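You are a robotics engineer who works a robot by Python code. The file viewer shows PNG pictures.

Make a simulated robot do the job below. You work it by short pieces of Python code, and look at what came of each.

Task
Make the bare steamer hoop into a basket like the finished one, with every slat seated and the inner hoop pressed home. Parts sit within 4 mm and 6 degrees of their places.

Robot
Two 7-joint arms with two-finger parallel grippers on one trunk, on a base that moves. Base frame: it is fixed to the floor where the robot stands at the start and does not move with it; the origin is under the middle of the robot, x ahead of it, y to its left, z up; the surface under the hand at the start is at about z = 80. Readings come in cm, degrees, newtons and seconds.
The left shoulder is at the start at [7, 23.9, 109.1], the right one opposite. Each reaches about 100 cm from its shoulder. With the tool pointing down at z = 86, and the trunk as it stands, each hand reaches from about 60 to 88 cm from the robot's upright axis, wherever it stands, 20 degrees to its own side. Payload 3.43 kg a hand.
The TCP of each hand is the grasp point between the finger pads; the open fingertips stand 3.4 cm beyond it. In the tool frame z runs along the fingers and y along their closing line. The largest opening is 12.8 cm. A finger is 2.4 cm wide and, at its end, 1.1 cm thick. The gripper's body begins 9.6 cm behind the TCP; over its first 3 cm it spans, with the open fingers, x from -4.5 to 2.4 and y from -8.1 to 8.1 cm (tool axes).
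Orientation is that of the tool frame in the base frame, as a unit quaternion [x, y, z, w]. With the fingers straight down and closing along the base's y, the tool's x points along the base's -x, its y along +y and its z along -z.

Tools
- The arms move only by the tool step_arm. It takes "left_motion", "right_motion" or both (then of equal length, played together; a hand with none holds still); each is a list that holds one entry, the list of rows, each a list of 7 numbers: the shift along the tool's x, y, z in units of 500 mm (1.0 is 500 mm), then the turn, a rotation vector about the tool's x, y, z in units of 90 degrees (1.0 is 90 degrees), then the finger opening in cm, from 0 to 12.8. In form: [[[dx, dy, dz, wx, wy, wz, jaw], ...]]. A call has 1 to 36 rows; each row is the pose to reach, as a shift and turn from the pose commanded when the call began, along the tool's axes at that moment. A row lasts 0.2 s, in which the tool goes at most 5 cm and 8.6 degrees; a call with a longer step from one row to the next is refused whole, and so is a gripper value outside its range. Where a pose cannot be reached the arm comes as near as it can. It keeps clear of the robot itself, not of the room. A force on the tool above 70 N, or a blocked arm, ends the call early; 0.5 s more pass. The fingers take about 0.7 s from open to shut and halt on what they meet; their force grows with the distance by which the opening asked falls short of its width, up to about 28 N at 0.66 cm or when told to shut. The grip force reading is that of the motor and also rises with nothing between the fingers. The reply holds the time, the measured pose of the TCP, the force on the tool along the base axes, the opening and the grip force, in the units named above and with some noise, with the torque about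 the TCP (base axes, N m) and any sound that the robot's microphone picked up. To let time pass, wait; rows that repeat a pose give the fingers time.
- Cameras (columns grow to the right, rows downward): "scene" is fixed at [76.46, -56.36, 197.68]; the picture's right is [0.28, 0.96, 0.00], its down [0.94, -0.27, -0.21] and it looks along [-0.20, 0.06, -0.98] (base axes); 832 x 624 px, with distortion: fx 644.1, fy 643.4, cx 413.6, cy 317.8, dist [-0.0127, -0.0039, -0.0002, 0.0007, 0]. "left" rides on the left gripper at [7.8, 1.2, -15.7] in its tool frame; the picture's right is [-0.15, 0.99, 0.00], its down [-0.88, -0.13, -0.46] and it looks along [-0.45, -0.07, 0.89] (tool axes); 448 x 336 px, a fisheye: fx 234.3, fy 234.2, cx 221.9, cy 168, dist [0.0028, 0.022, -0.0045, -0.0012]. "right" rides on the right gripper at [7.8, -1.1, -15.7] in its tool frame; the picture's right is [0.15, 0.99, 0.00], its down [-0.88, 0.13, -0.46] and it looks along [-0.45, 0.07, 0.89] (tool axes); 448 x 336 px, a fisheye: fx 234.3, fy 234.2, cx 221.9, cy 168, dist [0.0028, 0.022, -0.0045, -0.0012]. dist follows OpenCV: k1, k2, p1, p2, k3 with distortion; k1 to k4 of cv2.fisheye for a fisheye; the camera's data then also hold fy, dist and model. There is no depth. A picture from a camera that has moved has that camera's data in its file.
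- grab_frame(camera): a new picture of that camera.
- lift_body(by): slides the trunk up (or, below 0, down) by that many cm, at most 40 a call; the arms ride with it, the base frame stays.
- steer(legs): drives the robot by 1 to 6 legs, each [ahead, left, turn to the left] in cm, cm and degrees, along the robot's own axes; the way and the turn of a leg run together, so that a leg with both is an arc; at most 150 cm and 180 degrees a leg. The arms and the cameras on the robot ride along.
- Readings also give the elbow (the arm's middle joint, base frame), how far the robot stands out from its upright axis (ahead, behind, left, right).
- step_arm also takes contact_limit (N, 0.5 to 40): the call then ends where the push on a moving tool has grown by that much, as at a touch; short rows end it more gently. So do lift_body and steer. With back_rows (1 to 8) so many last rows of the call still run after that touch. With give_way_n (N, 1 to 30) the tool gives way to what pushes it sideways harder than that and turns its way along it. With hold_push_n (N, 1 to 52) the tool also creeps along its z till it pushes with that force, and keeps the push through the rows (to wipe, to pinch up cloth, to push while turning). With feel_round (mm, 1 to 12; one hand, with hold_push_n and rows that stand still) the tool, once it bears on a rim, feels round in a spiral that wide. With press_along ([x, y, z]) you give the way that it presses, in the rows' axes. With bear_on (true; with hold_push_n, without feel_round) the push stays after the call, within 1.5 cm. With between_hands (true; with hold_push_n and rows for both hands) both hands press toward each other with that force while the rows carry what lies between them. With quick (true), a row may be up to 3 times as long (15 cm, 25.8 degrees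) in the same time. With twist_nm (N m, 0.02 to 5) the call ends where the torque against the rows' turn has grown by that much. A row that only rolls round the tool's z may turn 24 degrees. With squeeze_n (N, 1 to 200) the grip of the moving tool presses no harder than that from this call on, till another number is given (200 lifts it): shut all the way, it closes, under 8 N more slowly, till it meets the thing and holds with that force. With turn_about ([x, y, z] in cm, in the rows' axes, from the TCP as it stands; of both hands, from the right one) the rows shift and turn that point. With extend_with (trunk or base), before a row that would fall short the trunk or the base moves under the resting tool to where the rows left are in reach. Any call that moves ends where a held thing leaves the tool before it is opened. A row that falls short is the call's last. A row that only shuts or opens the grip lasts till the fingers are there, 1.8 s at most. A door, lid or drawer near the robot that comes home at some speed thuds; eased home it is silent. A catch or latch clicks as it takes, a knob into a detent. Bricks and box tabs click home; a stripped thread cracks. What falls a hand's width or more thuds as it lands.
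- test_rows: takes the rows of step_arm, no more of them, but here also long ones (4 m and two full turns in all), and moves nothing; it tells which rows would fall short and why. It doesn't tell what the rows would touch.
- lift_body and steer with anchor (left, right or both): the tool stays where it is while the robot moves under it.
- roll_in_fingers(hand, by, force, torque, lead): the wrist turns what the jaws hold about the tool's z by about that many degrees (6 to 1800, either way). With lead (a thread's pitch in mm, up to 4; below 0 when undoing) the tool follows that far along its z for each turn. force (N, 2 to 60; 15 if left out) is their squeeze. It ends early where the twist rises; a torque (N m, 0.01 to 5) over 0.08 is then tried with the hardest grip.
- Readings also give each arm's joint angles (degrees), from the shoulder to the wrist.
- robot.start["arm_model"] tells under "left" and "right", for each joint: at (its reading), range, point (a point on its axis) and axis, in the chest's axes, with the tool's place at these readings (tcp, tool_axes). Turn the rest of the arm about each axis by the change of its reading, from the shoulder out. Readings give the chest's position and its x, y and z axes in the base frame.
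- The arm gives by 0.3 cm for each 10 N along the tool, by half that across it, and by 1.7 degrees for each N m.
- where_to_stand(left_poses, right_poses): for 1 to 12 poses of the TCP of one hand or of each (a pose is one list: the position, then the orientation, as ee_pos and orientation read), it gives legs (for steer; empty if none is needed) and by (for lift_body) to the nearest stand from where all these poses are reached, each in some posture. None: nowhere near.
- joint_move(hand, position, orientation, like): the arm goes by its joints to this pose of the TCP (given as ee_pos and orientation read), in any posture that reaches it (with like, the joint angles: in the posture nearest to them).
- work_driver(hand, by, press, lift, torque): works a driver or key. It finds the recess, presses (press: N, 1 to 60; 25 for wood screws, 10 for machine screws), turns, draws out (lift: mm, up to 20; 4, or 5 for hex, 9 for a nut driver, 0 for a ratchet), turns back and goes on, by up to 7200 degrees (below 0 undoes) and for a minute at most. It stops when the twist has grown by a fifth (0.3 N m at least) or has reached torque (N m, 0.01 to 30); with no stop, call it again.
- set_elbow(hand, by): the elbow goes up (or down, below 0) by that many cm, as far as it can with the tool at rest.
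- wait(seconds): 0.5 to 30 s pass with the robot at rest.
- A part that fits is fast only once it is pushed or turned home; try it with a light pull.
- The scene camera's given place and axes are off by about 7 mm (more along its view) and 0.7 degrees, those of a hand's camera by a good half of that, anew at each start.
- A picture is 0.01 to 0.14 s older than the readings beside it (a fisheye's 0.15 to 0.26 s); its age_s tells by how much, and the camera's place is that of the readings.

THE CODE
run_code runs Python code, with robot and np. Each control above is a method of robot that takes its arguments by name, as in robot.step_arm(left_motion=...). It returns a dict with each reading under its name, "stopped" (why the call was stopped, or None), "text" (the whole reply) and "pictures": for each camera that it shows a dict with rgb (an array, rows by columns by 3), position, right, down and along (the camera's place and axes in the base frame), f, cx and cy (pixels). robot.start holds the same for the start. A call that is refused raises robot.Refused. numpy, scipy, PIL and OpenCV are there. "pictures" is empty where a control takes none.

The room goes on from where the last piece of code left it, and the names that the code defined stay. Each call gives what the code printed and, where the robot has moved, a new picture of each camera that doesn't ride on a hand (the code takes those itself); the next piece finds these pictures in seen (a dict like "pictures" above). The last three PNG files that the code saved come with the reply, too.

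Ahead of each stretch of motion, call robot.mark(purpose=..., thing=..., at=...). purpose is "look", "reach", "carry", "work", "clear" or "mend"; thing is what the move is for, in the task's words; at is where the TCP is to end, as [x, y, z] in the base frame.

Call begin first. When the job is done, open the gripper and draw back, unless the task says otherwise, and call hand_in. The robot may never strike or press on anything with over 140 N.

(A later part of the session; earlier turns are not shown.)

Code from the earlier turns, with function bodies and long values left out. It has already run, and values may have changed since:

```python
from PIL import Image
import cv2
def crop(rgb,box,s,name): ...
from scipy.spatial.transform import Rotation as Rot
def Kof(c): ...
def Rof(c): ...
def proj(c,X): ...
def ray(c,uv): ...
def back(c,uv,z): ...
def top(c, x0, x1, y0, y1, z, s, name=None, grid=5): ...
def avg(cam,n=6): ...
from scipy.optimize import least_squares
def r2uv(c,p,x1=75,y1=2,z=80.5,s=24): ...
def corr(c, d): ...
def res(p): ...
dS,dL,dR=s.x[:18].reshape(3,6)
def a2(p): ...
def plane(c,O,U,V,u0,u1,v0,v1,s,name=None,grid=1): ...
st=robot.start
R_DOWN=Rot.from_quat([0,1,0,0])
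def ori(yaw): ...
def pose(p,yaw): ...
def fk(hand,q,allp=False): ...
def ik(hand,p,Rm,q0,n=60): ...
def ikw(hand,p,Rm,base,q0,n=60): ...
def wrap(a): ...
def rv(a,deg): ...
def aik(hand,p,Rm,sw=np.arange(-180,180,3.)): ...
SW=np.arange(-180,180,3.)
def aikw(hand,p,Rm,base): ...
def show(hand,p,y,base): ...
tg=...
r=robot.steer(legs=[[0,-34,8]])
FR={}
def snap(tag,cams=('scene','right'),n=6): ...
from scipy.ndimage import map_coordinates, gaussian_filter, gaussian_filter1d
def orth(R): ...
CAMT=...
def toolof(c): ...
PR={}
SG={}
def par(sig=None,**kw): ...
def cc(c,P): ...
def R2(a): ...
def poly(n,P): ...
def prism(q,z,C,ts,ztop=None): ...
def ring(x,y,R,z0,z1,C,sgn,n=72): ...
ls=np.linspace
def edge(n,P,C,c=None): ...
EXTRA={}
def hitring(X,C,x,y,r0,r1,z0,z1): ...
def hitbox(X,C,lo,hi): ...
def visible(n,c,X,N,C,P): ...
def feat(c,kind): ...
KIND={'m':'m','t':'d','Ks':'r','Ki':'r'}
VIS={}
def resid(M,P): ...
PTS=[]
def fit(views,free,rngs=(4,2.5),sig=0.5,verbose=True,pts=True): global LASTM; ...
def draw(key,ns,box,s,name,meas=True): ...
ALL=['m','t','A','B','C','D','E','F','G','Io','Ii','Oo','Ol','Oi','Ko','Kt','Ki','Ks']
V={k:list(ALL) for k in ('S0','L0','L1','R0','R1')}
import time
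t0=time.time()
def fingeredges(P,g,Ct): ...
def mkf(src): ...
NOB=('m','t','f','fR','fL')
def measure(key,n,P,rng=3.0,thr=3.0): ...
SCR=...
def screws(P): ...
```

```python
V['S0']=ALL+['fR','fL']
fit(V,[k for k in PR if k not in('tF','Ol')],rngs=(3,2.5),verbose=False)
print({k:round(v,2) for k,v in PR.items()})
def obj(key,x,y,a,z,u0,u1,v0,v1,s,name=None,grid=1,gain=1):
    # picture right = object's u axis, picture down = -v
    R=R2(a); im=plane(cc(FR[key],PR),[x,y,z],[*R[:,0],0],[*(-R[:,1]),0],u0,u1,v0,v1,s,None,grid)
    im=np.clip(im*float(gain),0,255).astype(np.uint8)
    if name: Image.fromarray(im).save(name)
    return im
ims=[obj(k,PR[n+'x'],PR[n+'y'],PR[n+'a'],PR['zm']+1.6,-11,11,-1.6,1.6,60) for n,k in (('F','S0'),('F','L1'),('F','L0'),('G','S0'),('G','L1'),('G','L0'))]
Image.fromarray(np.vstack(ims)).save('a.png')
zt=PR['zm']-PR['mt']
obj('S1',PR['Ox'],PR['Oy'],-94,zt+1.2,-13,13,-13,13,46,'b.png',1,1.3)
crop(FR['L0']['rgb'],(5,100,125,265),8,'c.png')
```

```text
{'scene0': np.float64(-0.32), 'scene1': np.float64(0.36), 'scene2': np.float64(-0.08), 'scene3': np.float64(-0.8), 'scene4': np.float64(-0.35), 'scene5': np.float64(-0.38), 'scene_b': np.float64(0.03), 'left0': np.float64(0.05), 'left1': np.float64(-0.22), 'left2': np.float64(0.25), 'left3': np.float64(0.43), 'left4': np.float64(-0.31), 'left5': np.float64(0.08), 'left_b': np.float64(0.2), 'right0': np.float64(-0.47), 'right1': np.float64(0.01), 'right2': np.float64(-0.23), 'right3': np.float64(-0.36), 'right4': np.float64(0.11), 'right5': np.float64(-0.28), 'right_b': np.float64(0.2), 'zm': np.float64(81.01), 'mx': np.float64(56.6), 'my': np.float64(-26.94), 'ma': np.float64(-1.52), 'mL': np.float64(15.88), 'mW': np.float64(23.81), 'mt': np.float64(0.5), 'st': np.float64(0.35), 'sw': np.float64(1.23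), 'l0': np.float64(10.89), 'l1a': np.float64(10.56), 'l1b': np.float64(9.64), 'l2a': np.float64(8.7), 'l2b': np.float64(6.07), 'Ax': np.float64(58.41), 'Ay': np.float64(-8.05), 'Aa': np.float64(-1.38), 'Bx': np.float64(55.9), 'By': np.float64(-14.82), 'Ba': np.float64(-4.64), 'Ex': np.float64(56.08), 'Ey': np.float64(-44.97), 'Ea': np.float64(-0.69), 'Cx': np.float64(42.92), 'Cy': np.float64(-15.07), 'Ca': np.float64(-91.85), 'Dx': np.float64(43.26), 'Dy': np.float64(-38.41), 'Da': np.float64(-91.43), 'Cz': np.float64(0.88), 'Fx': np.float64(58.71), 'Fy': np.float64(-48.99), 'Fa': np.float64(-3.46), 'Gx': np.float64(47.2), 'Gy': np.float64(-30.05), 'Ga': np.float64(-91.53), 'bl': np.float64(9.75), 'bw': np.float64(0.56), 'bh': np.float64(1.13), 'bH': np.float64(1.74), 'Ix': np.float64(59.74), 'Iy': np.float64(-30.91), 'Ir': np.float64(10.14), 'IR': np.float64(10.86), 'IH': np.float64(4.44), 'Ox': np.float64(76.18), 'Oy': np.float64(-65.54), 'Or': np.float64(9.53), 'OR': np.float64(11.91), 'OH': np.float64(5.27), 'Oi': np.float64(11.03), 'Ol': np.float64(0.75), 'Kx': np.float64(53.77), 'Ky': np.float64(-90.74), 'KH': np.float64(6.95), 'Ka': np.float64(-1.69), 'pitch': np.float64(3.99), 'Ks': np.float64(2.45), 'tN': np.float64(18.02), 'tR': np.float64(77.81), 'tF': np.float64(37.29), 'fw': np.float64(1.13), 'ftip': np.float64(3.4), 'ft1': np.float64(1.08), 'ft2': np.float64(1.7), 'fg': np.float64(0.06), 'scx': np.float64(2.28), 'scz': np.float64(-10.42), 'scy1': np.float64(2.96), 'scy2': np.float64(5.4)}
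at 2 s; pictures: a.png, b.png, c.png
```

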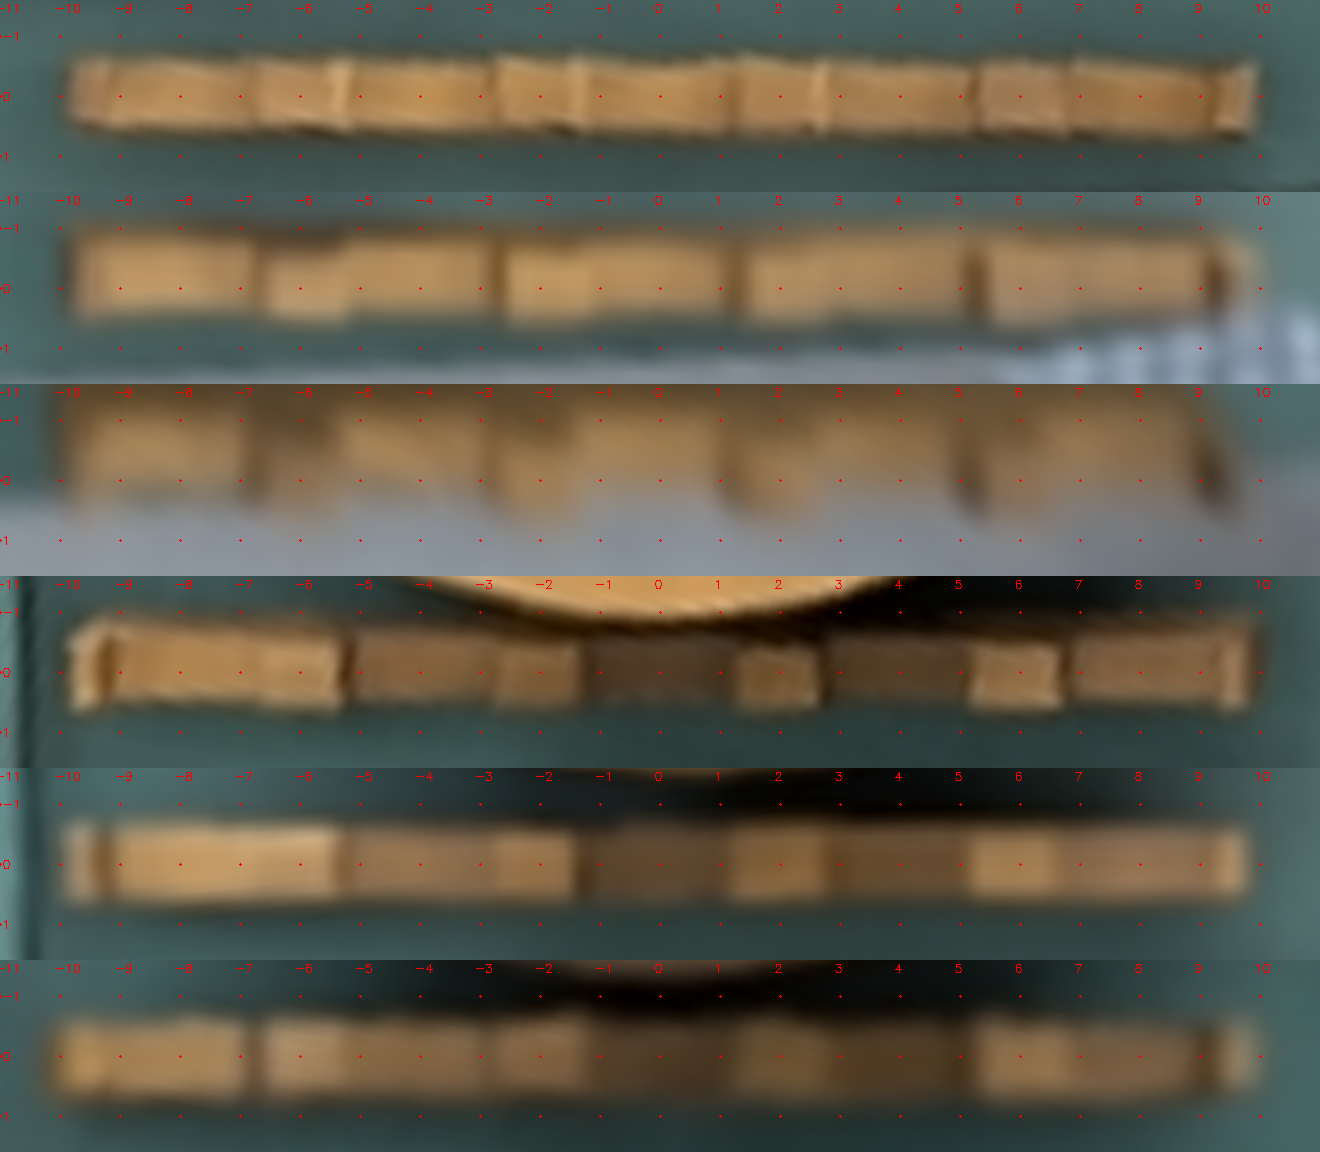

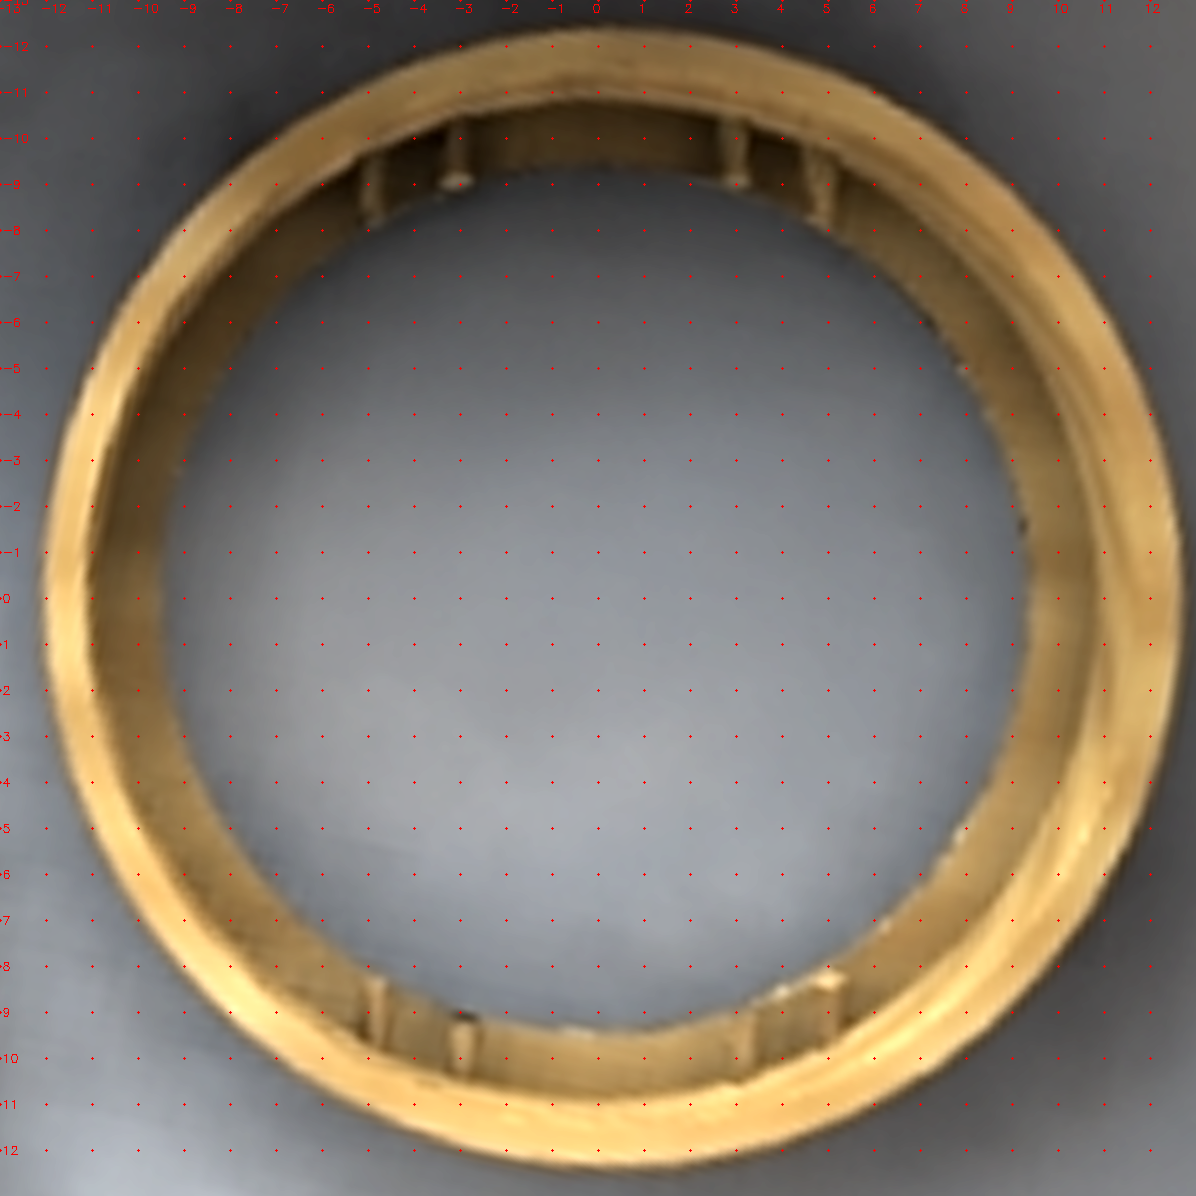

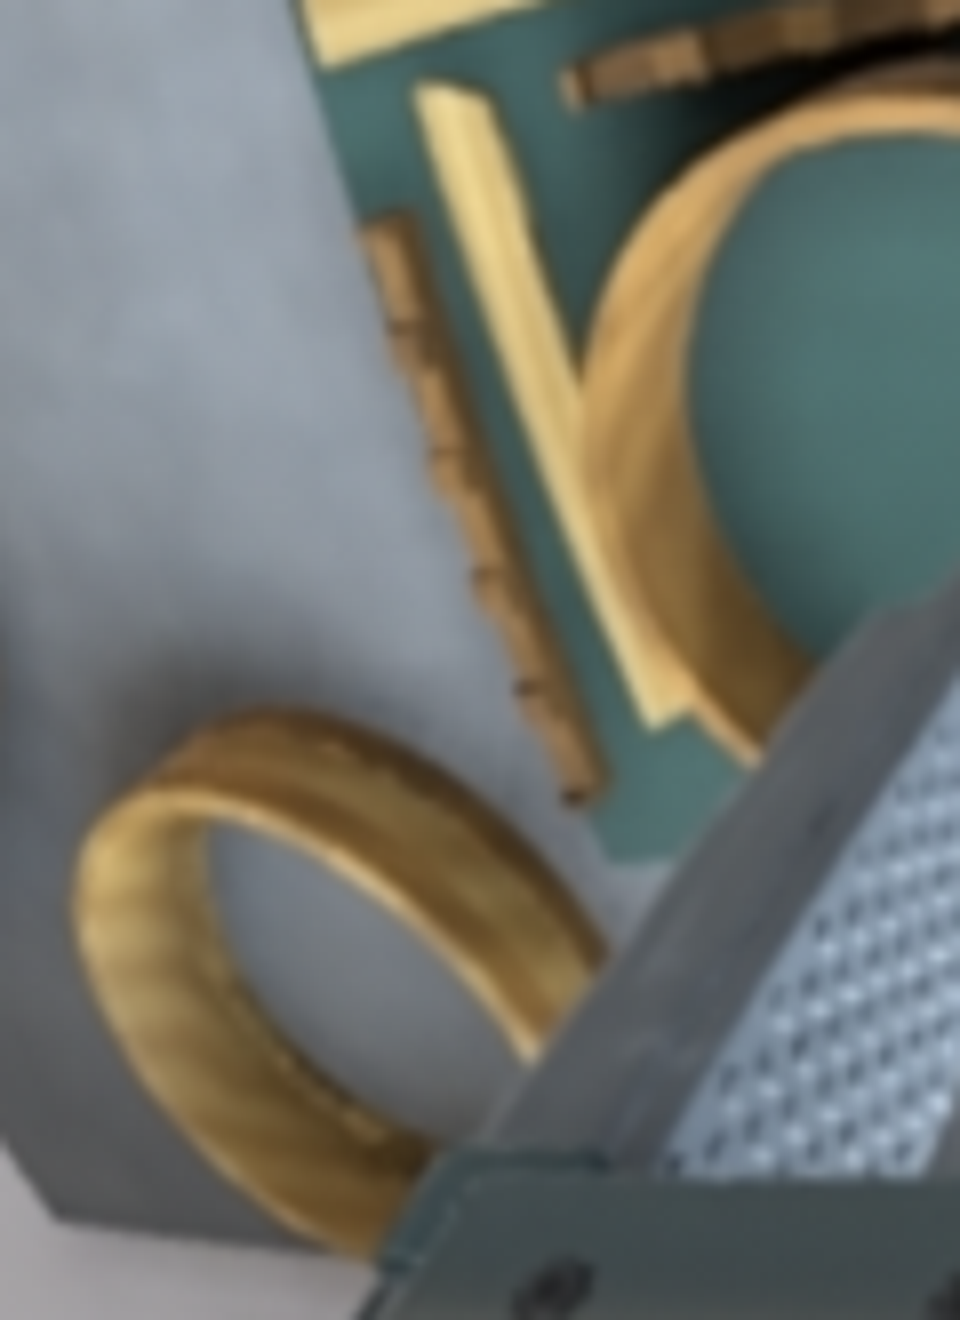

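```python
Sc=cc(FR['S0'],PR)
print(back(Sc,[(680,0),(715,115)],0), back(cc(FR['L1'],PR),[(390,8)],0))
def cur(hand='right'):
    c=robot.grab_frame(camera=hand)['pictures'][hand]; c['cam']=hand
    p,R=toolof(c); return p,Rot.from_matrix(R)
def ypr(R):
    e=(R*R_DOWN.inv()).as_euler('zyx',degrees=True); return e  # yaw, lean about y, lean about x
GAP={'left':12.8,'right':12.8}
def mkrows(way,hand='right',v=4.0,w=7.5,rad=4.0,tail=0,start=None,ease=True):
    """way: list of (position, Rotation, jaw); corners are rounded; eased at both ends"""
    p0,Q0=start or cur(hand)
    Ps=[p0]+[np.array(a[0],float) for a in way]; Qs=[Q0]+[a[1] for a in way]; Js=[GAP[hand]]+[a[2] for a in way]
    RV=[(Q0.inv()*q).as_rotvec(degrees=True) for q in Qs]
    Y=np.c_[np.array(Ps),np.array(RV),Js]
    d=np.maximum(np.maximum(np.linalg.norm(np.diff(Y[:,:3],axis=0),axis=1)/v,np.linalg.norm(np.diff(Y[:,3:6],axis=0),axis=1)/w),0.05)
    T=np.r_[0,np.cumsum(d)]
    lin=lambda t:np.array([np.interp(t,T,Y[:,i]) for i in range(7)])
    def at(t):
        for i in range(1,len(T)-1):
            h=min(rad/v,d[i-1]/2,d[i]/2)
            if abs(t-T[i])<h:
                u=(t-T[i]+h)/(2*h); return (1-u)**2*lin(T[i]-h)+2*u*(1-u)*Y[i]+u*u*lin(T[i]+h)
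        return lin(t)
    n=1
    while True:
        sp=np.ones(n)
        if ease: sp=np.minimum(1,np.minimum(np.arange(1,n+1)/2.2,np.arange(n,0,-1)/3.0))
        if sp.sum()>=T[-1]: break
        n+=1
    ts=np.cumsum(sp)/sp.sum()*T[-1]; rows=[]
    for t in ts:
        y=at(t); rows.append([*map(float,Q0.inv().apply(y[:3]-p0)/50),*map(float,y[3:6]/90),float(np.clip(y[6],0,12.8))])
    return rows+[rows[-1]]*tail
LOG=[]
def rep(r,hand='right'):
    p,Q=cur(hand); LOG.append((hand,np.array(r[hand+'_ee_pos']),r[hand+'_orientation'],p,Q))
    print('t',r['time_s'],'stop:',r['stopped'],'| pos',p,'ypr',ypr(Q),'read',r[hand+'_ee_pos'],'F',r[hand+'_wrist_force'],'M',r[hand+'_moment'],'gap',r[hand+'_finger_gap'],'grip',r[hand+'_grasp_force'],'q',r[hand+'_joint angles'])
    known=('time_s','left_','right_','trunk travel','robot x','stands out','chest ')
    for l in r['text'].split('\n'):
        if not l.startswith(known) or 'mean' in l: print('   >',l)
def go(way,hand='right',v=4.0,w=7.5,rad=4.0,tail=0,ease=True,**kw):
    rows=mkrows(way,hand,v,w,rad,tail,ease=ease)
    r=robot.step_arm(**{hand+'_motion':[rows]},**kw); GAP[hand]=way[-1][2]; rep(r,hand); return r
rows=mkrows([([47,14,109.7],ori(8),12.8)],'left')
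print(len(rows),robot.test_rows(left_motion=[rows])['text'])
BASE=(2.35,-33.4,8.1,0)
print(show('left',[47,14,109.7],8,BASE))
for p,y in tg[:2]+[([58.7,-49,92],-3.5)]: print(show('right',p,y,BASE))
q,mg,el=aikw('right',[58.7,-49,92],ori(-3.5).as_matrix(),BASE)[0,0]
for s in (84,90,96,102,108,114): i=list(SW).index(s); print(s,q[i],el[i])
```

```text
[[-44.74  72.8    0.  ]
 [ -0.46  68.66   0.  ]] [[ 4.98 62.65  0.  ]]
15 every row is in reach
[47, 14, 109.7] 8:  b0 sw[78,282] m18 [ 144.   58. -126.  104.  -62.   96. -142.] b1 sw[78,141] m22 [ -30.  124.   45.  104.  -59.   92. -144.]
[58.7, -48.7, 84.6] -4:  b0 sw[63,135] m27 [ 92.  48. -94. 116. -90.  87. -99.] b1 sw[117,132] m5 [ -60.  142.   46.  116.  -77.   59. -102.]
[76, -69.2, 86] -4:  b0 sw[54,306] m26 [  96.   53. -100.   76.  -85.   86. -145.] b1 sw[123,147] m6 [ -59.  140.   29.   76.  -53.   62. -155.]
[58.7, -49, 92] -3.5:  b0 sw[69,135] m28 [ 108.   47. -103.  116.  -79.   85. -102.] b1 sw[105,132] m8 [ -55.  139.   53.  116.  -71.   69. -106.]
84 [ 91.26  47.57 -81.   115.62 -84.9   98.57 -99.9 ] [ 37.95 -53.07   1.26]
90 [  97.91   47.92  -89.91  115.62  -82.64   93.07 -100.5 ] [ 37.52 -53.24   4.34]
96 [ 104.56   47.58  -98.83  115.62  -80.33   87.6  -101.32] [ 37.08 -53.08   7.43]
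102 [ 110.96   46.56 -107.51  115.62  -77.91   82.16 -102.37] [ 36.65 -52.59  10.48]
108 [ 116.93   44.9  -115.78  115.62  -75.36   76.78 -103.67] [ 36.23 -51.79  13.46]
114 [ 122.33   42.68 -123.51  115.62  -72.6    71.46 -105.26] [ 35.82 -50.67  16.35]
at 2 s; pictures: scene
```

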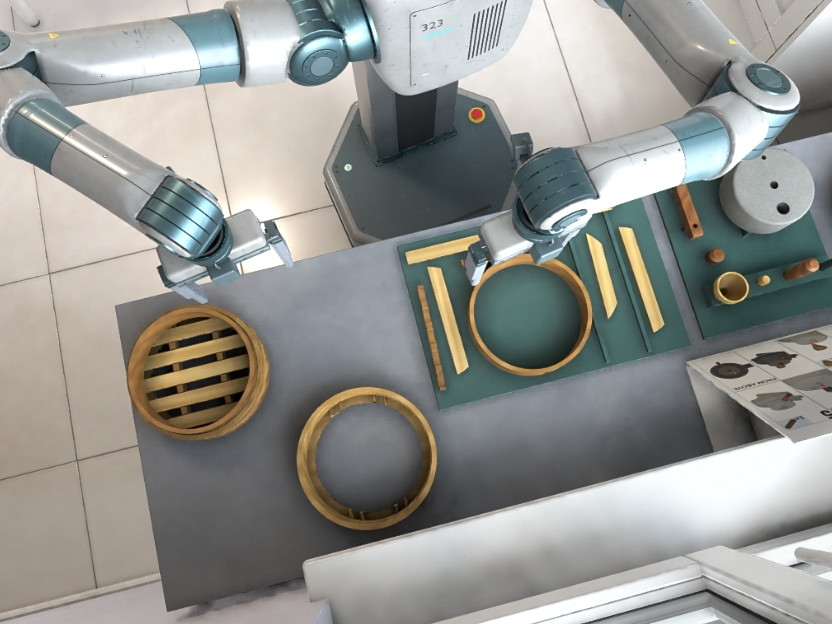

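```python
robot.mark(purpose="clear",thing="left hand out of the work area",at=[47,13,109.7])
r=go([([47,13,109.7],ori(8),12.8)],'left')
tgt=[PR['Fx'],PR['Fy'],97]
q,mg,el=aikw('right',tgt,ori(-3.5).as_matrix(),BASE)[0,0]; ql=q[list(SW).index(96)]
q0=np.array(r['right_joint angles']); Rb=np.array(r['chest axes']).T
path=np.array([Rb@fk('right',q0+t*(ql-q0))[0]+r['chest position'] for t in ls(0,1,9)]); print(path)
assert path[:,2].min()>94 and path[:,0].max()<75
robot.mark(purpose="reach",thing="first notched bearer slat",at=[float(PR['Fx']),float(PR['Fy']),84.7])
r=robot.joint_move(hand='right',position=[float(a) for a in tgt],orientation=[float(a) for a in ori(-3.5).as_quat()],like=[float(a) for a in ql]); rep(r)
snap('2',('scene','right','left')); FR['R2']['gap']=12.8; FR['L2']['gap']=12.8; FR['S2'].update(Rkey='R2')
draw('R2',ALL+['f'],(0,0,448,336),3,'a.png')
```

```text
t 6.1 stop: None | pos [ 47.01  13.12 109.77] ypr [8.19 0.06 0.18] read [46.89, 12.98, 109.74] F [-0.2, -0.7, -0.1] M [0.03, 0.01, 0.0] gap 12.82 grip 0.1 q [123.9, 61.9, -96.0, 105.1, -68.0, 108.6, -134.1]
   > left joints allow a turn about the tool's z of: [40.0, -320.0]
[[ 45.35 -74.97 106.99]
 [ 45.75 -76.   103.24]
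 [ 47.2  -74.53  99.44]
 [ 49.41 -70.93  96.43]
 [ 51.83 -65.89  94.63]
 [ 53.98 -60.3   94.05]
 [ 55.67 -55.1   94.4 ]
 [ 57.07 -51.13  95.41]
 [ 58.6  -49.03  97.1 ]]
t 12.4 stop: None | pos [ 58.76 -49.07  97.01] ypr [-3.32  0.32 -0.01] read [58.68, -48.91, 97.11] F [-0.2, 1.0, -0.3] M [-0.02, -0.01, 0.01] gap 12.8 grip 0.0 q [112.7, 46.6, -101.4, 114.2, -73.7, 88.5, -102.8]
at 12 s; pictures: scene, a.png
```

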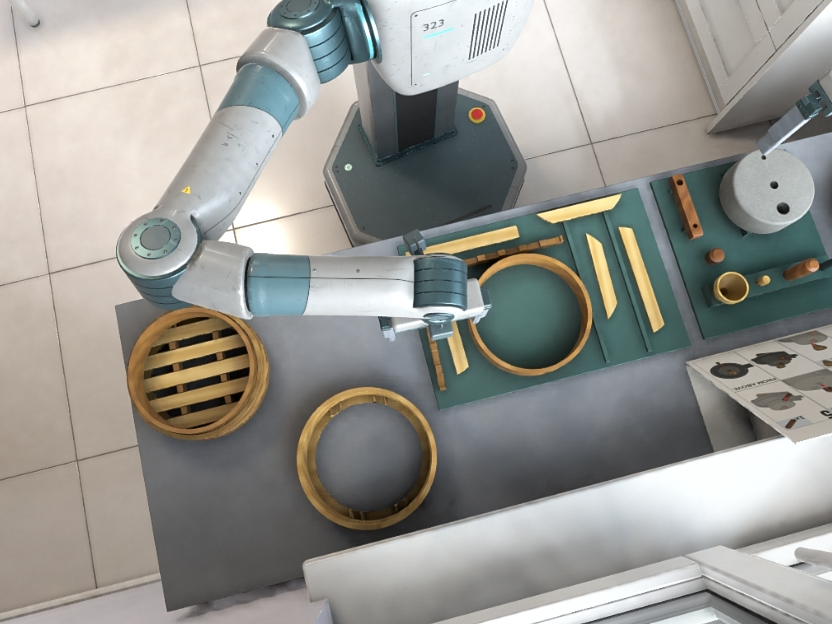

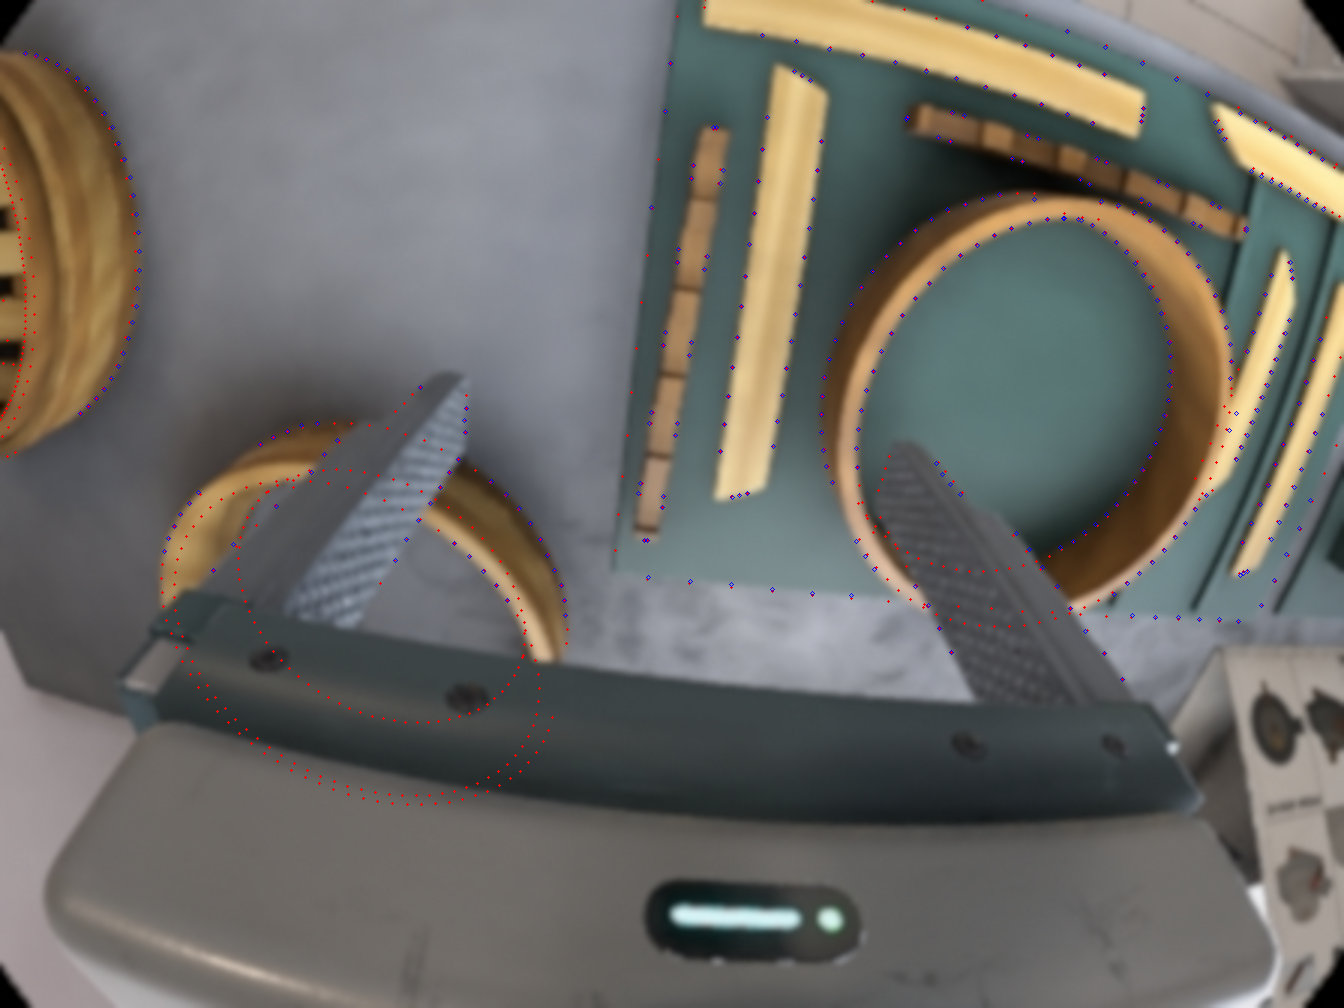

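```python
for h,pr,qr,p,Q in LOG: print(h,pr-p,ypr(Rot.from_quat(qr)),ypr(Q))
for k in FR: FR[k]['key']=k
def cc(c,P):
    k=c.get('key','')
    if k+'_0' in P:
        # per-picture error of the tool pose, base axes, about the TCP
        p,Rt=toolof0(c); d=np.array([P[k+'_%d'%i] for i in range(6)]); D=cv2.Rodrigues(np.radians(d[3:]))[0]
        c=dict(c); c['position']=p+d[:3]+D@(c['position']-p); c['right'],c['down'],c['along']=Rof(c)@D.T
    return corr(c,[P[c['cam']+str(i)] for i in range(6)])
toolof0=toolof
def toolP(c,P):
    p,Rt=toolof0(c); k=c.get('key','')
    if k+'_0' in P:
        d=np.array([P[k+'_%d'%i] for i in range(6)]); return p+d[:3],cv2.Rodrigues(np.radians(d[3:]))[0]@Rt
    return p,Rt
def mkf(src):
    def e(P,C,c):
        h=c if src is None else FR[c[src]]
        p,Rt=toolP(h,P); X,N,T=fingeredges(P,h['gap']/2,(C-p)@Rt); return X@Rt.T+p,N@Rt.T,T@Rt.T
    return e
for n,src in (('f',None),('fR','Rkey'),('fL','Lkey')): EXTRA[n]=mkf(src)
def screws(P):
    o=[]
    for k,uv in SCR.items():
        p,Rt=toolP(FR[k],P); X=np.array([[P['scx'],y,P['scz']] for y in (-P['scy2'],-P['scy1'],P['scy1'],P['scy2'])])@Rt.T+p
        o.append((proj(cc(FR[k],P),X)-uv).ravel()/0.7)
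    return np.concatenate(o)
PTS[:]=[screws]
def addpose(k,sp=0.06,sa=0.12):
    for i in range(6): par(sp if i<3 else sa,**{k+'_%d'%i:0.})
    return [k+'_%d'%i for i in range(6)]
for k in ('L0','L1','L2','R0','R1','R2'): addpose(k)
V['R2']=ALL+['f']; V['L2']=['m','A','B','C','D','G','Io','Ii']
t0=time.time()
fit(V,[k for k in PR if k not in('tF','Ol')],rngs=(2.5,)); print(time.time()-t0)
```

```text
left [-0.12 -0.14 -0.03] [8.15 0.01 0.11] [8.19 0.06 0.18]
right [-0.08  0.16  0.1 ] [-3.21  0.34  0.01] [-3.32  0.32 -0.01]
scene0=-0.16(0.12)  scene1=0.16(0.16)  scene2=0.02(0.12)  scene3=-0.91(0.08)  scene4=-0.41(0.06)  scene5=-0.45(0.05)  scene_b=-0.07(0.07)  left0=-0.03(0.02)  left1=-0.23(0.03)  left2=0.27(0.07)  left3=0.38(0.07)  left4=-0.03(0.06)  left5=0.06(0.06)  left_b=0.09(0.06)  right0=-0.49(0.02)  right1=0.02(0.04)  right2=-0.22(0.07)  right3=-0.33(0.08)  right4=0.16(0.06)  right5=-0.35(0.06)  right_b=0.09(0.07)  zm=80.98(0.08)  mx=56.57(0.04)  my=-26.91(0.03)  ma=-1.45(0.06)  mL=15.84(0.02)  mW=23.79(0.03)  mt=0.61(0.04)  st=0.42(0.03)  sw=1.24(0.01)  l0=10.87(0.03)  l1a=10.59(0.07)  l1b=9.63(0.07)  l2a=8.79(0.10)  l2b=6.03(0.10)  Ax=58.40(0.05)  Ay=-8.05(0.04)  Aa=-1.32(0.16)  Bx=55.89(0.06)  By=-14.83(0.04)  Ba=-4.63(0.19)  Ex=56.09(0.04)  Ey=-44.95(0.03)  Ea=-0.63(0.12)  Cx=42.91(0.04)  Cy=-15.06(0.05)  Ca=-91.73(0.17)  Dx=43.28(0.04)  Dy=-38.42(0.04)  Da=-91.43(0.11)  Cz=0.75(0.04)  Fx=58.71(0.05)  Fy=-48.95(0.03)  Fa=-3.60(0.13)  Gx=47.21(0.04)  Gy=-30.03(0.04)  Ga=-91.57(0.12)  bl=9.76(0.03)  bw=0.58(0.01)  bh=1.25(0.06)  bH=1.79(0.07)  Ix=59.74(0.04)  Iy=-30.92(0.03)  Ir=10.11(0.02)  IR=10.86(0.02)  IH=4.51(0.03)  Ox=76.22(0.05)  Oy=-65.48(0.05)  Or=9.52(0.02)  OR=11.90(0.02)  OH=5.45(0.05)  Oi=11.03(0.04)  Kx=53.84(0.06)  Ky=-90.69(0.06)  KH=7.14(0.06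)  Ka=-1.47(0.41)  pitch=3.97(0.01)  Ks=2.55(0.05)  tN=18.00(0.05)  tR=77.85(0.09)  fw=1.13(0.01)  ftip=3.40(0.05)  ft1=1.07(0.02)  ft2=1.70(0.02)  fg=0.05(0.02)  scx=2.32(0.05)  scz=-10.44(0.08)  scy1=2.94(0.03)  scy2=5.36(0.05)  L0_0=-0.03(0.04)  L0_1=-0.05(0.04)  L0_2=0.04(0.04)  L0_3=-0.17(0.06)  L0_4=0.04(0.08)  L0_5=-0.07(0.07)  L1_0=-0.02(0.04)  L1_1=-0.17(0.03)  L1_2=-0.03(0.03)  L1_3=0.04(0.06)  L1_4=0.02(0.08)  L1_5=-0.12(0.06)  L2_0=-0.01(0.05)  L2_1=0.06(0.05)  L2_2=-0.00(0.05)  L2_3=-0.01(0.07)  L2_4=-0.03(0.09)  L2_5=-0.06(0.07)  R0_0=-0.03(0.04)  R0_1=0.07(0.04)  R0_2=-0.01(0.04)  R0_3=0.01(0.06)  R0_4=0.01(0.09)  R0_5=0.05(0.06)  R1_0=0.07(0.05)  R1_1=0.02(0.05)  R1_2=-0.02(0.04)  R1_3=-0.05(0.06)  R1_4=-0.11(0.09)  R1_5=-0.03(0.06)  R2_0=0.03(0.04)  R2_1=0.06(0.03)  R2_2=0.02(0.03)  R2_3=-0.13(0.06)  R2_4=-0.02(0.09)  R2_5=0.02(0.06)
S0 m:56/0.32 t:23/0.21 A:30/0.29 B:30/0.25 C:27/0.17 D:30/0.20 E:30/0.11 F:24/0.16 G:20/0.52 Io:71/0.36 Ii:69/0.44 Oo:72/0.27 Ol:72/0.16 Ko:72/0.26 Ki:8/0.18 Ks:40/0.16 fR:45/0.99 fL:21/0.27
L0 m:39/0.48 A:30/0.11 B:30/0.13 C:30/0.29 D:30/0.09 E:21/0.20 F:24/0.36 G:24/0.25 Io:44/0.47 Ii:55/0.50 Oo:37/0.26 Ol:18/0.24 Oi:13/0.06 f:43/0.76
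L1 m:38/0.35 t:10/0.22 A:23/0.17 B:23/0.15 C:30/0.35 D:30/0.15 E:30/0.13 F:19/0.34 G:24/0.34 Io:62/0.39 Ii:66/0.25 Oo:31/0.21 Ol:17/0.18 Oi:6/0.10 Ko:36/0.23 Ks:14/0.28 f:42/0.72
R0 m:27/0.29 A:10/0.18 B:4/0.19 C:30/0.39 D:21/0.16 E:23/0.13 F:14/0.26 G:9/0.23 Io:18/0.56 Ii:14/0.20 Ko:23/0.16 Kt:6/0.40 Ks:34/0.27 f:40/0.67
R1 m:21/0.42 t:15/0.45 A:20/0.09 B:15/0.20 C:23/0.38 D:30/0.17 E:9/0.49 F:5/0.45 G:24/0.40 Io:26/0.61 Ii:28/0.25 Oo:23/0.40 Oi:7/0.11 Ko:45/0.40 Kt:10/0.22 Ki:6/0.29 Ks:19/0.16 f:45/0.46
R2 m:25/0.52 A:22/0.25 B:20/0.28 C:19/0.33 D:21/0.15 E:30/0.12 F:24/0.20 G:24/0.39 Io:51/0.58 Ii:50/0.35 Oo:21/0.39 Oi:5/0.03 Ko:29/0.26 f:33/0.61
L2 m:25/0.79 A:13/0.14 B:30/0.17 C:30/0.23 D:20/0.14 G:24/0.24 Io:70/0.28 Ii:66/0.35
30.30769371986389
at 12 s; pictures: none, as the robot has not moved
```

```python
r=go([([58.71,-48.95,87.2],ori(-3.6),2.4)],v=2.5)
def look(tag,r,cams=('scene','right')):
    snap(tag,cams); FR['R'+tag].update(gap=r['right_finger_gap'],key='R'+tag)
    if 'scene' in cams: FR['S'+tag].update(Rkey='R'+tag,key='S'+tag)
    if 'left' in cams: FR['L'+tag].update(gap=r['left_finger_gap'],key='L'+tag)
look('3',r)
draw('R3',ALL+['f'],(0,0,448,260),3,'a.png')
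fit({'R3':['m','E','F','Io','Ii','Oo','Ko','G']},addpose('R3',0.2,0.3),rngs=(3,),pts=False)
```

```text
t 14.0 stop: None | pos [ 58.71 -49.13  87.22] ypr [-3.62 -0.17 -0.1 ] read [58.67, -48.92, 87.18] F [0.0, 0.3, 0.0] M [0.01, -0.01, -0.02] gap 2.38 grip 0.0 q [104.1, 47.0, -105.8, 117.2, -84.3, 80.9, -99.8]
   > right joints allow a turn about the tool's z of: [270.0, -70.0]
R3_0=-0.02(0.01)  R3_1=0.05(0.01)  R3_2=0.25(0.02)  R3_3=-0.12(0.04)  R3_4=0.10(0.08)  R3_5=0.01(0.03)
R3 m:9/0.35 E:19/0.39 F:18/0.17 Io:35/0.54 Ii:60/0.37 Oo:25/0.25 G:16/1.09
at 14 s; pictures: scene, a.png
```

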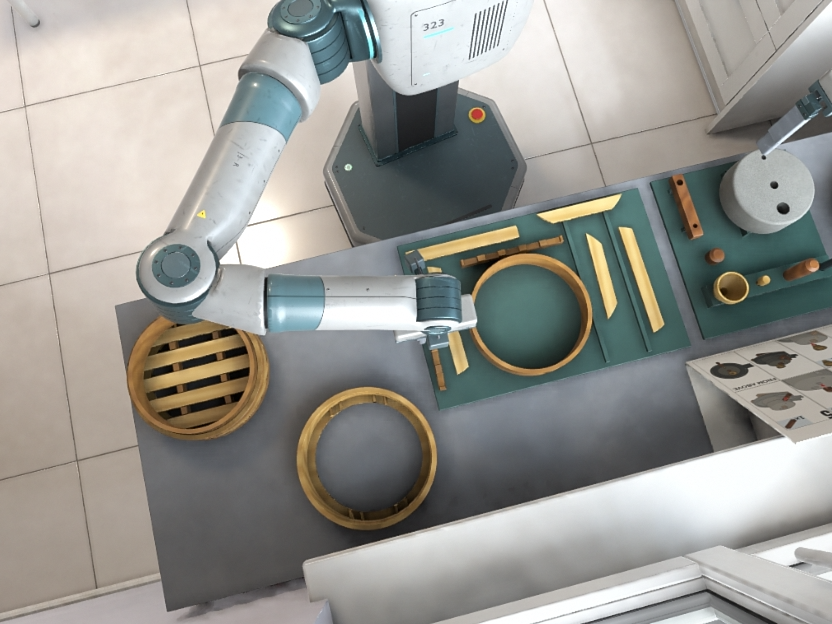

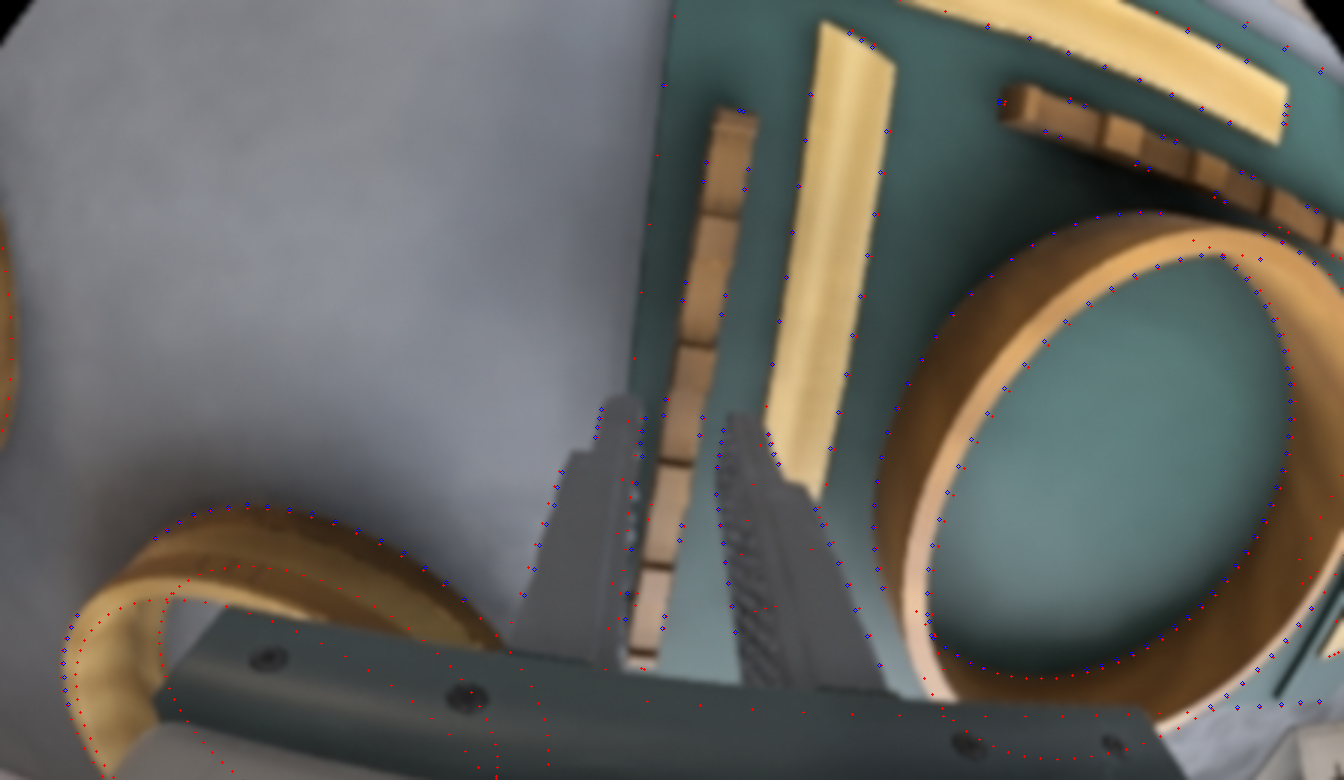

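```python
old=FR['R3']; print(old['age_s'],old['position'])
look('3',r); print(FR['R3']['age_s'],FR['R3']['position'])
fit({'R3':['m','E','F','Io','Ii','Oo','Ko','G']},addpose('R3',0.2,0.3),rngs=(3,2),pts=False)
addpose('R3'); V['R3']=['m','D','E','F','Io','Ii','Oo','Oi','G','f']
fit(V,[k for k in PR if k not in('tF','Ol')],rngs=(2.5,))
```

```text
0.212 [ 50.84 -49.69 102.88]
0.212 [ 50.84 -49.69 102.88]
R3_0=-0.03(0.01)  R3_1=0.05(0.01)  R3_2=0.26(0.02)  R3_3=-0.13(0.04)  R3_4=0.12(0.08)  R3_5=0.02(0.03)
R3 m:10/0.42 E:19/0.37 F:18/0.17 Io:38/0.51 Ii:57/0.28 Oo:24/0.21 G:13/0.67
scene0=-0.12(0.12)  scene1=0.10(0.15)  scene2=0.10(0.11)  scene3=-0.96(0.08)  scene4=-0.43(0.06)  scene5=-0.46(0.05)  scene_b=0.08(0.06)  left0=-0.03(0.02)  left1=-0.20(0.03)  left2=0.34(0.06)  left3=0.45(0.07)  left4=-0.02(0.06)  left5=0.07(0.06)  left_b=0.20(0.05)  right0=-0.50(0.02)  right1=0.05(0.03)  right2=-0.16(0.06)  right3=-0.26(0.07)  right4=0.18(0.05)  right5=-0.37(0.05)  right_b=0.21(0.06)  zm=80.88(0.08)  mx=56.58(0.04)  my=-26.92(0.03)  ma=-1.45(0.06)  mL=15.83(0.02)  mW=23.80(0.02)  mt=0.65(0.04)  st=0.40(0.03)  sw=1.22(0.01)  l0=10.86(0.02)  l1a=10.55(0.06)  l1b=9.61(0.06)  l2a=8.74(0.10)  l2b=6.03(0.10)  Ax=58.41(0.05)  Ay=-8.05(0.04)  Aa=-1.33(0.16)  Bx=55.91(0.06)  By=-14.83(0.03)  Ba=-4.63(0.20)  Ex=56.12(0.04)  Ey=-44.94(0.03)  Ea=-0.65(0.11)  Cx=42.93(0.04)  Cy=-15.06(0.05)  Ca=-91.74(0.17)  Dx=43.30(0.03)  Dy=-38.41(0.03)  Da=-91.38(0.10)  Cz=0.76(0.04)  Fx=58.73(0.04)  Fy=-48.95(0.03)  Fa=-3.58(0.11)  Gx=47.22(0.03)  Gy=-30.04(0.04)  Ga=-91.60(0.11)  bl=9.75(0.03)  bw=0.55(0.01)  bh=1.24(0.05)  bH=1.76(0.07)  Ix=59.76(0.04)  Iy=-30.92(0.03)  Ir=10.13(0.01)  IR=10.83(0.01)  IH=4.50(0.03)  Ox=76.25(0.05)  Oy=-65.48(0.04)  Or=9.55(0.02)  OR=11.89(0.02)  OH=5.44(0.05)  Oi=11.04(0.04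)  Kx=53.86(0.05)  Ky=-90.72(0.06)  KH=7.14(0.06)  Ka=-1.41(0.42)  pitch=3.97(0.01)  Ks=2.54(0.05)  tN=18.00(0.05)  tR=77.88(0.08)  fw=1.13(0.01)  ftip=3.39(0.05)  ft1=1.07(0.02)  ft2=1.66(0.02)  fg=0.03(0.01)  scx=2.28(0.05)  scz=-10.40(0.08)  scy1=2.93(0.03)  scy2=5.34(0.05)  L0_0=-0.04(0.04)  L0_1=-0.06(0.04)  L0_2=0.02(0.04)  L0_3=-0.16(0.06)  L0_4=0.00(0.08)  L0_5=-0.07(0.07)  L1_0=-0.02(0.04)  L1_1=-0.18(0.03)  L1_2=-0.07(0.03)  L1_3=0.04(0.06)  L1_4=0.00(0.08)  L1_5=-0.11(0.06)  L2_0=-0.01(0.05)  L2_1=0.06(0.05)  L2_2=-0.00(0.05)  L2_3=0.01(0.07)  L2_4=-0.05(0.09)  L2_5=-0.05(0.07)  R0_0=0.01(0.04)  R0_1=0.07(0.03)  R0_2=-0.02(0.04)  R0_3=0.03(0.06)  R0_4=0.09(0.09)  R0_5=0.02(0.06)  R1_0=0.07(0.04)  R1_1=0.01(0.04)  R1_2=-0.05(0.04)  R1_3=-0.04(0.06)  R1_4=-0.11(0.09)  R1_5=-0.07(0.05)  R2_0=0.02(0.03)  R2_1=0.07(0.03)  R2_2=-0.03(0.03)  R2_3=-0.13(0.05)  R2_4=-0.06(0.08)  R2_5=-0.01(0.06)  R3_0=-0.04(0.03)  R3_1=0.05(0.03)  R3_2=0.16(0.03)  R3_3=-0.05(0.06)  R3_4=-0.03(0.08)  R3_5=0.00(0.06)
S0 m:56/0.35 t:23/0.22 A:30/0.29 B:30/0.25 C:27/0.16 D:30/0.19 E:30/0.10 F:24/0.15 G:20/0.49 Io:71/0.38 Ii:69/0.32 Oo:72/0.27 Ol:72/0.16 Ko:72/0.25 Ki:8/0.13 Ks:40/0.17 fR:43/0.96 fL:21/0.31
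L0 m:39/0.52 A:30/0.10 B:30/0.13 C:30/0.30 D:30/0.11 E:21/0.21 F:24/0.40 G:24/0.26 Io:45/0.46 Ii:56/0.49 Oo:37/0.21 Ol:18/0.22 Oi:14/0.38 f:41/0.63
L1 m:37/0.35 t:10/0.21 A:23/0.17 B:22/0.16 C:30/0.36 D:30/0.14 E:30/0.12 F:19/0.33 G:24/0.36 Io:63/0.40 Ii:67/0.25 Oo:32/0.21 Ol:18/0.17 Oi:6/0.07 Ko:36/0.24 Ks:12/0.27 f:42/0.70
R0 m:27/0.27 A:10/0.22 B:4/0.24 C:30/0.39 D:21/0.17 E:23/0.12 F:14/0.25 G:9/0.31 Io:18/0.52 Ii:14/0.20 Ko:23/0.17 Kt:5/0.56 Ks:34/0.28 f:40/0.70
R1 m:21/0.46 t:15/0.46 A:20/0.10 B:15/0.22 C:23/0.34 D:30/0.19 E:9/0.49 F:5/0.51 G:24/0.42 Io:26/0.60 Ii:27/0.25 Oo:22/0.40 Oi:5/0.15 Ko:45/0.39 Kt:10/0.24 Ki:5/0.29 Ks:19/0.16 f:47/0.56
R2 m:25/0.51 A:22/0.27 B:21/0.28 C:19/0.33 D:21/0.14 E:30/0.08 F:24/0.24 G:24/0.34 Io:51/0.58 Ii:50/0.33 Oo:21/0.40 Oi:5/0.06 Ko:29/0.25 f:33/0.67
L2 m:23/0.36 A:13/0.15 B:30/0.17 C:30/0.23 D:19/0.18 G:24/0.27 Io:70/0.32 Ii:66/0.30
R3 m:9/0.45 D:14/0.28 E:19/0.25 F:18/0.20 Io:35/0.42 Ii:60/0.37 Oo:25/0.24 G:16/0.90 f:43/0.88
at 14 s; pictures: none, as the robot has not moved
```

```python
r=go([([58.73,-48.99,84.6],ori(-3.6),2.4)],v=0.5,contact_limit=5,tail=1)
assert r['stopped'] is None
look('4',r)
def jaw(g,n=2,hand='right',**kw):
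    r=robot.step_arm(**{hand+'_motion':[[[0,0,0,0,0,0,float(g)]]*n]},**kw); GAP[hand]=g; rep(r,hand); return r
r=jaw(0)
look('5',r)
fit({'R4':['m','E','F','Io','Ii','Oo','G']},addpose('R4',0.2,0.3),rngs=(3,2),pts=False)
fit({'R5':['m','E','Io','Ii','Oo','G']},addpose('R5',0.2,0.3),rngs=(3,2),pts=False)
draw('R5',ALL+['f'],(0,0,448,260),3,'a.png')
```

```text
t 15.8 stop: None | pos [ 58.67 -48.87  84.68] ypr [-3.74 -0.21 -0.15] read [58.8, -48.87, 84.5] F [0.2, 0.2, -0.2] M [-0.01, -0.03, 0.0] gap 2.38 grip 0.0 q [101.5, 46.6, -106.6, 117.1, -87.1, 79.1, -99.1]
   > right joints allow a turn about the tool's z of: [270.0, -70.0]
t 16.6 stop: None | pos [ 58.63 -48.9   84.68] ypr [-3.75 -0.16 -0.18] read [58.76, -48.9, 84.5] F [-0.6, -0.3, 0.8] M [0.03, -0.01, 0.04] gap 1.09 grip 27.7 q [101.5, 46.6, -106.6, 117.1, -87.0, 79.2, -99.1]
   > left_mean force: [-0.1, -0.17, -0.3]
   > right_mean force: [0.03, 0.02, -0.24]
   > right joints allow a turn about the tool's z of: [270.0, -70.0]
R4_0=0.07(0.01)  R4_1=0.06(0.01)  R4_2=0.11(0.02)  R4_3=-0.08(0.05)  R4_4=0.05(0.09)  R4_5=0.13(0.03)
R4 m:3/0.70 E:18/0.32 F:14/0.32 Io:28/0.50 Ii:40/0.30 Oo:20/0.26 G:12/0.41
R5_0=0.07(0.01)  R5_1=0.00(0.01)  R5_2=0.01(0.02)  R5_3=-0.06(0.05)  R5_4=0.05(0.09)  R5_5=0.14(0.03)
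R5 m:4/0.92 E:19/0.31 Io:30/0.49 Ii:42/0.32 Oo:20/0.22 G:10/0.46
at 17 s; pictures: scene, a.png
```

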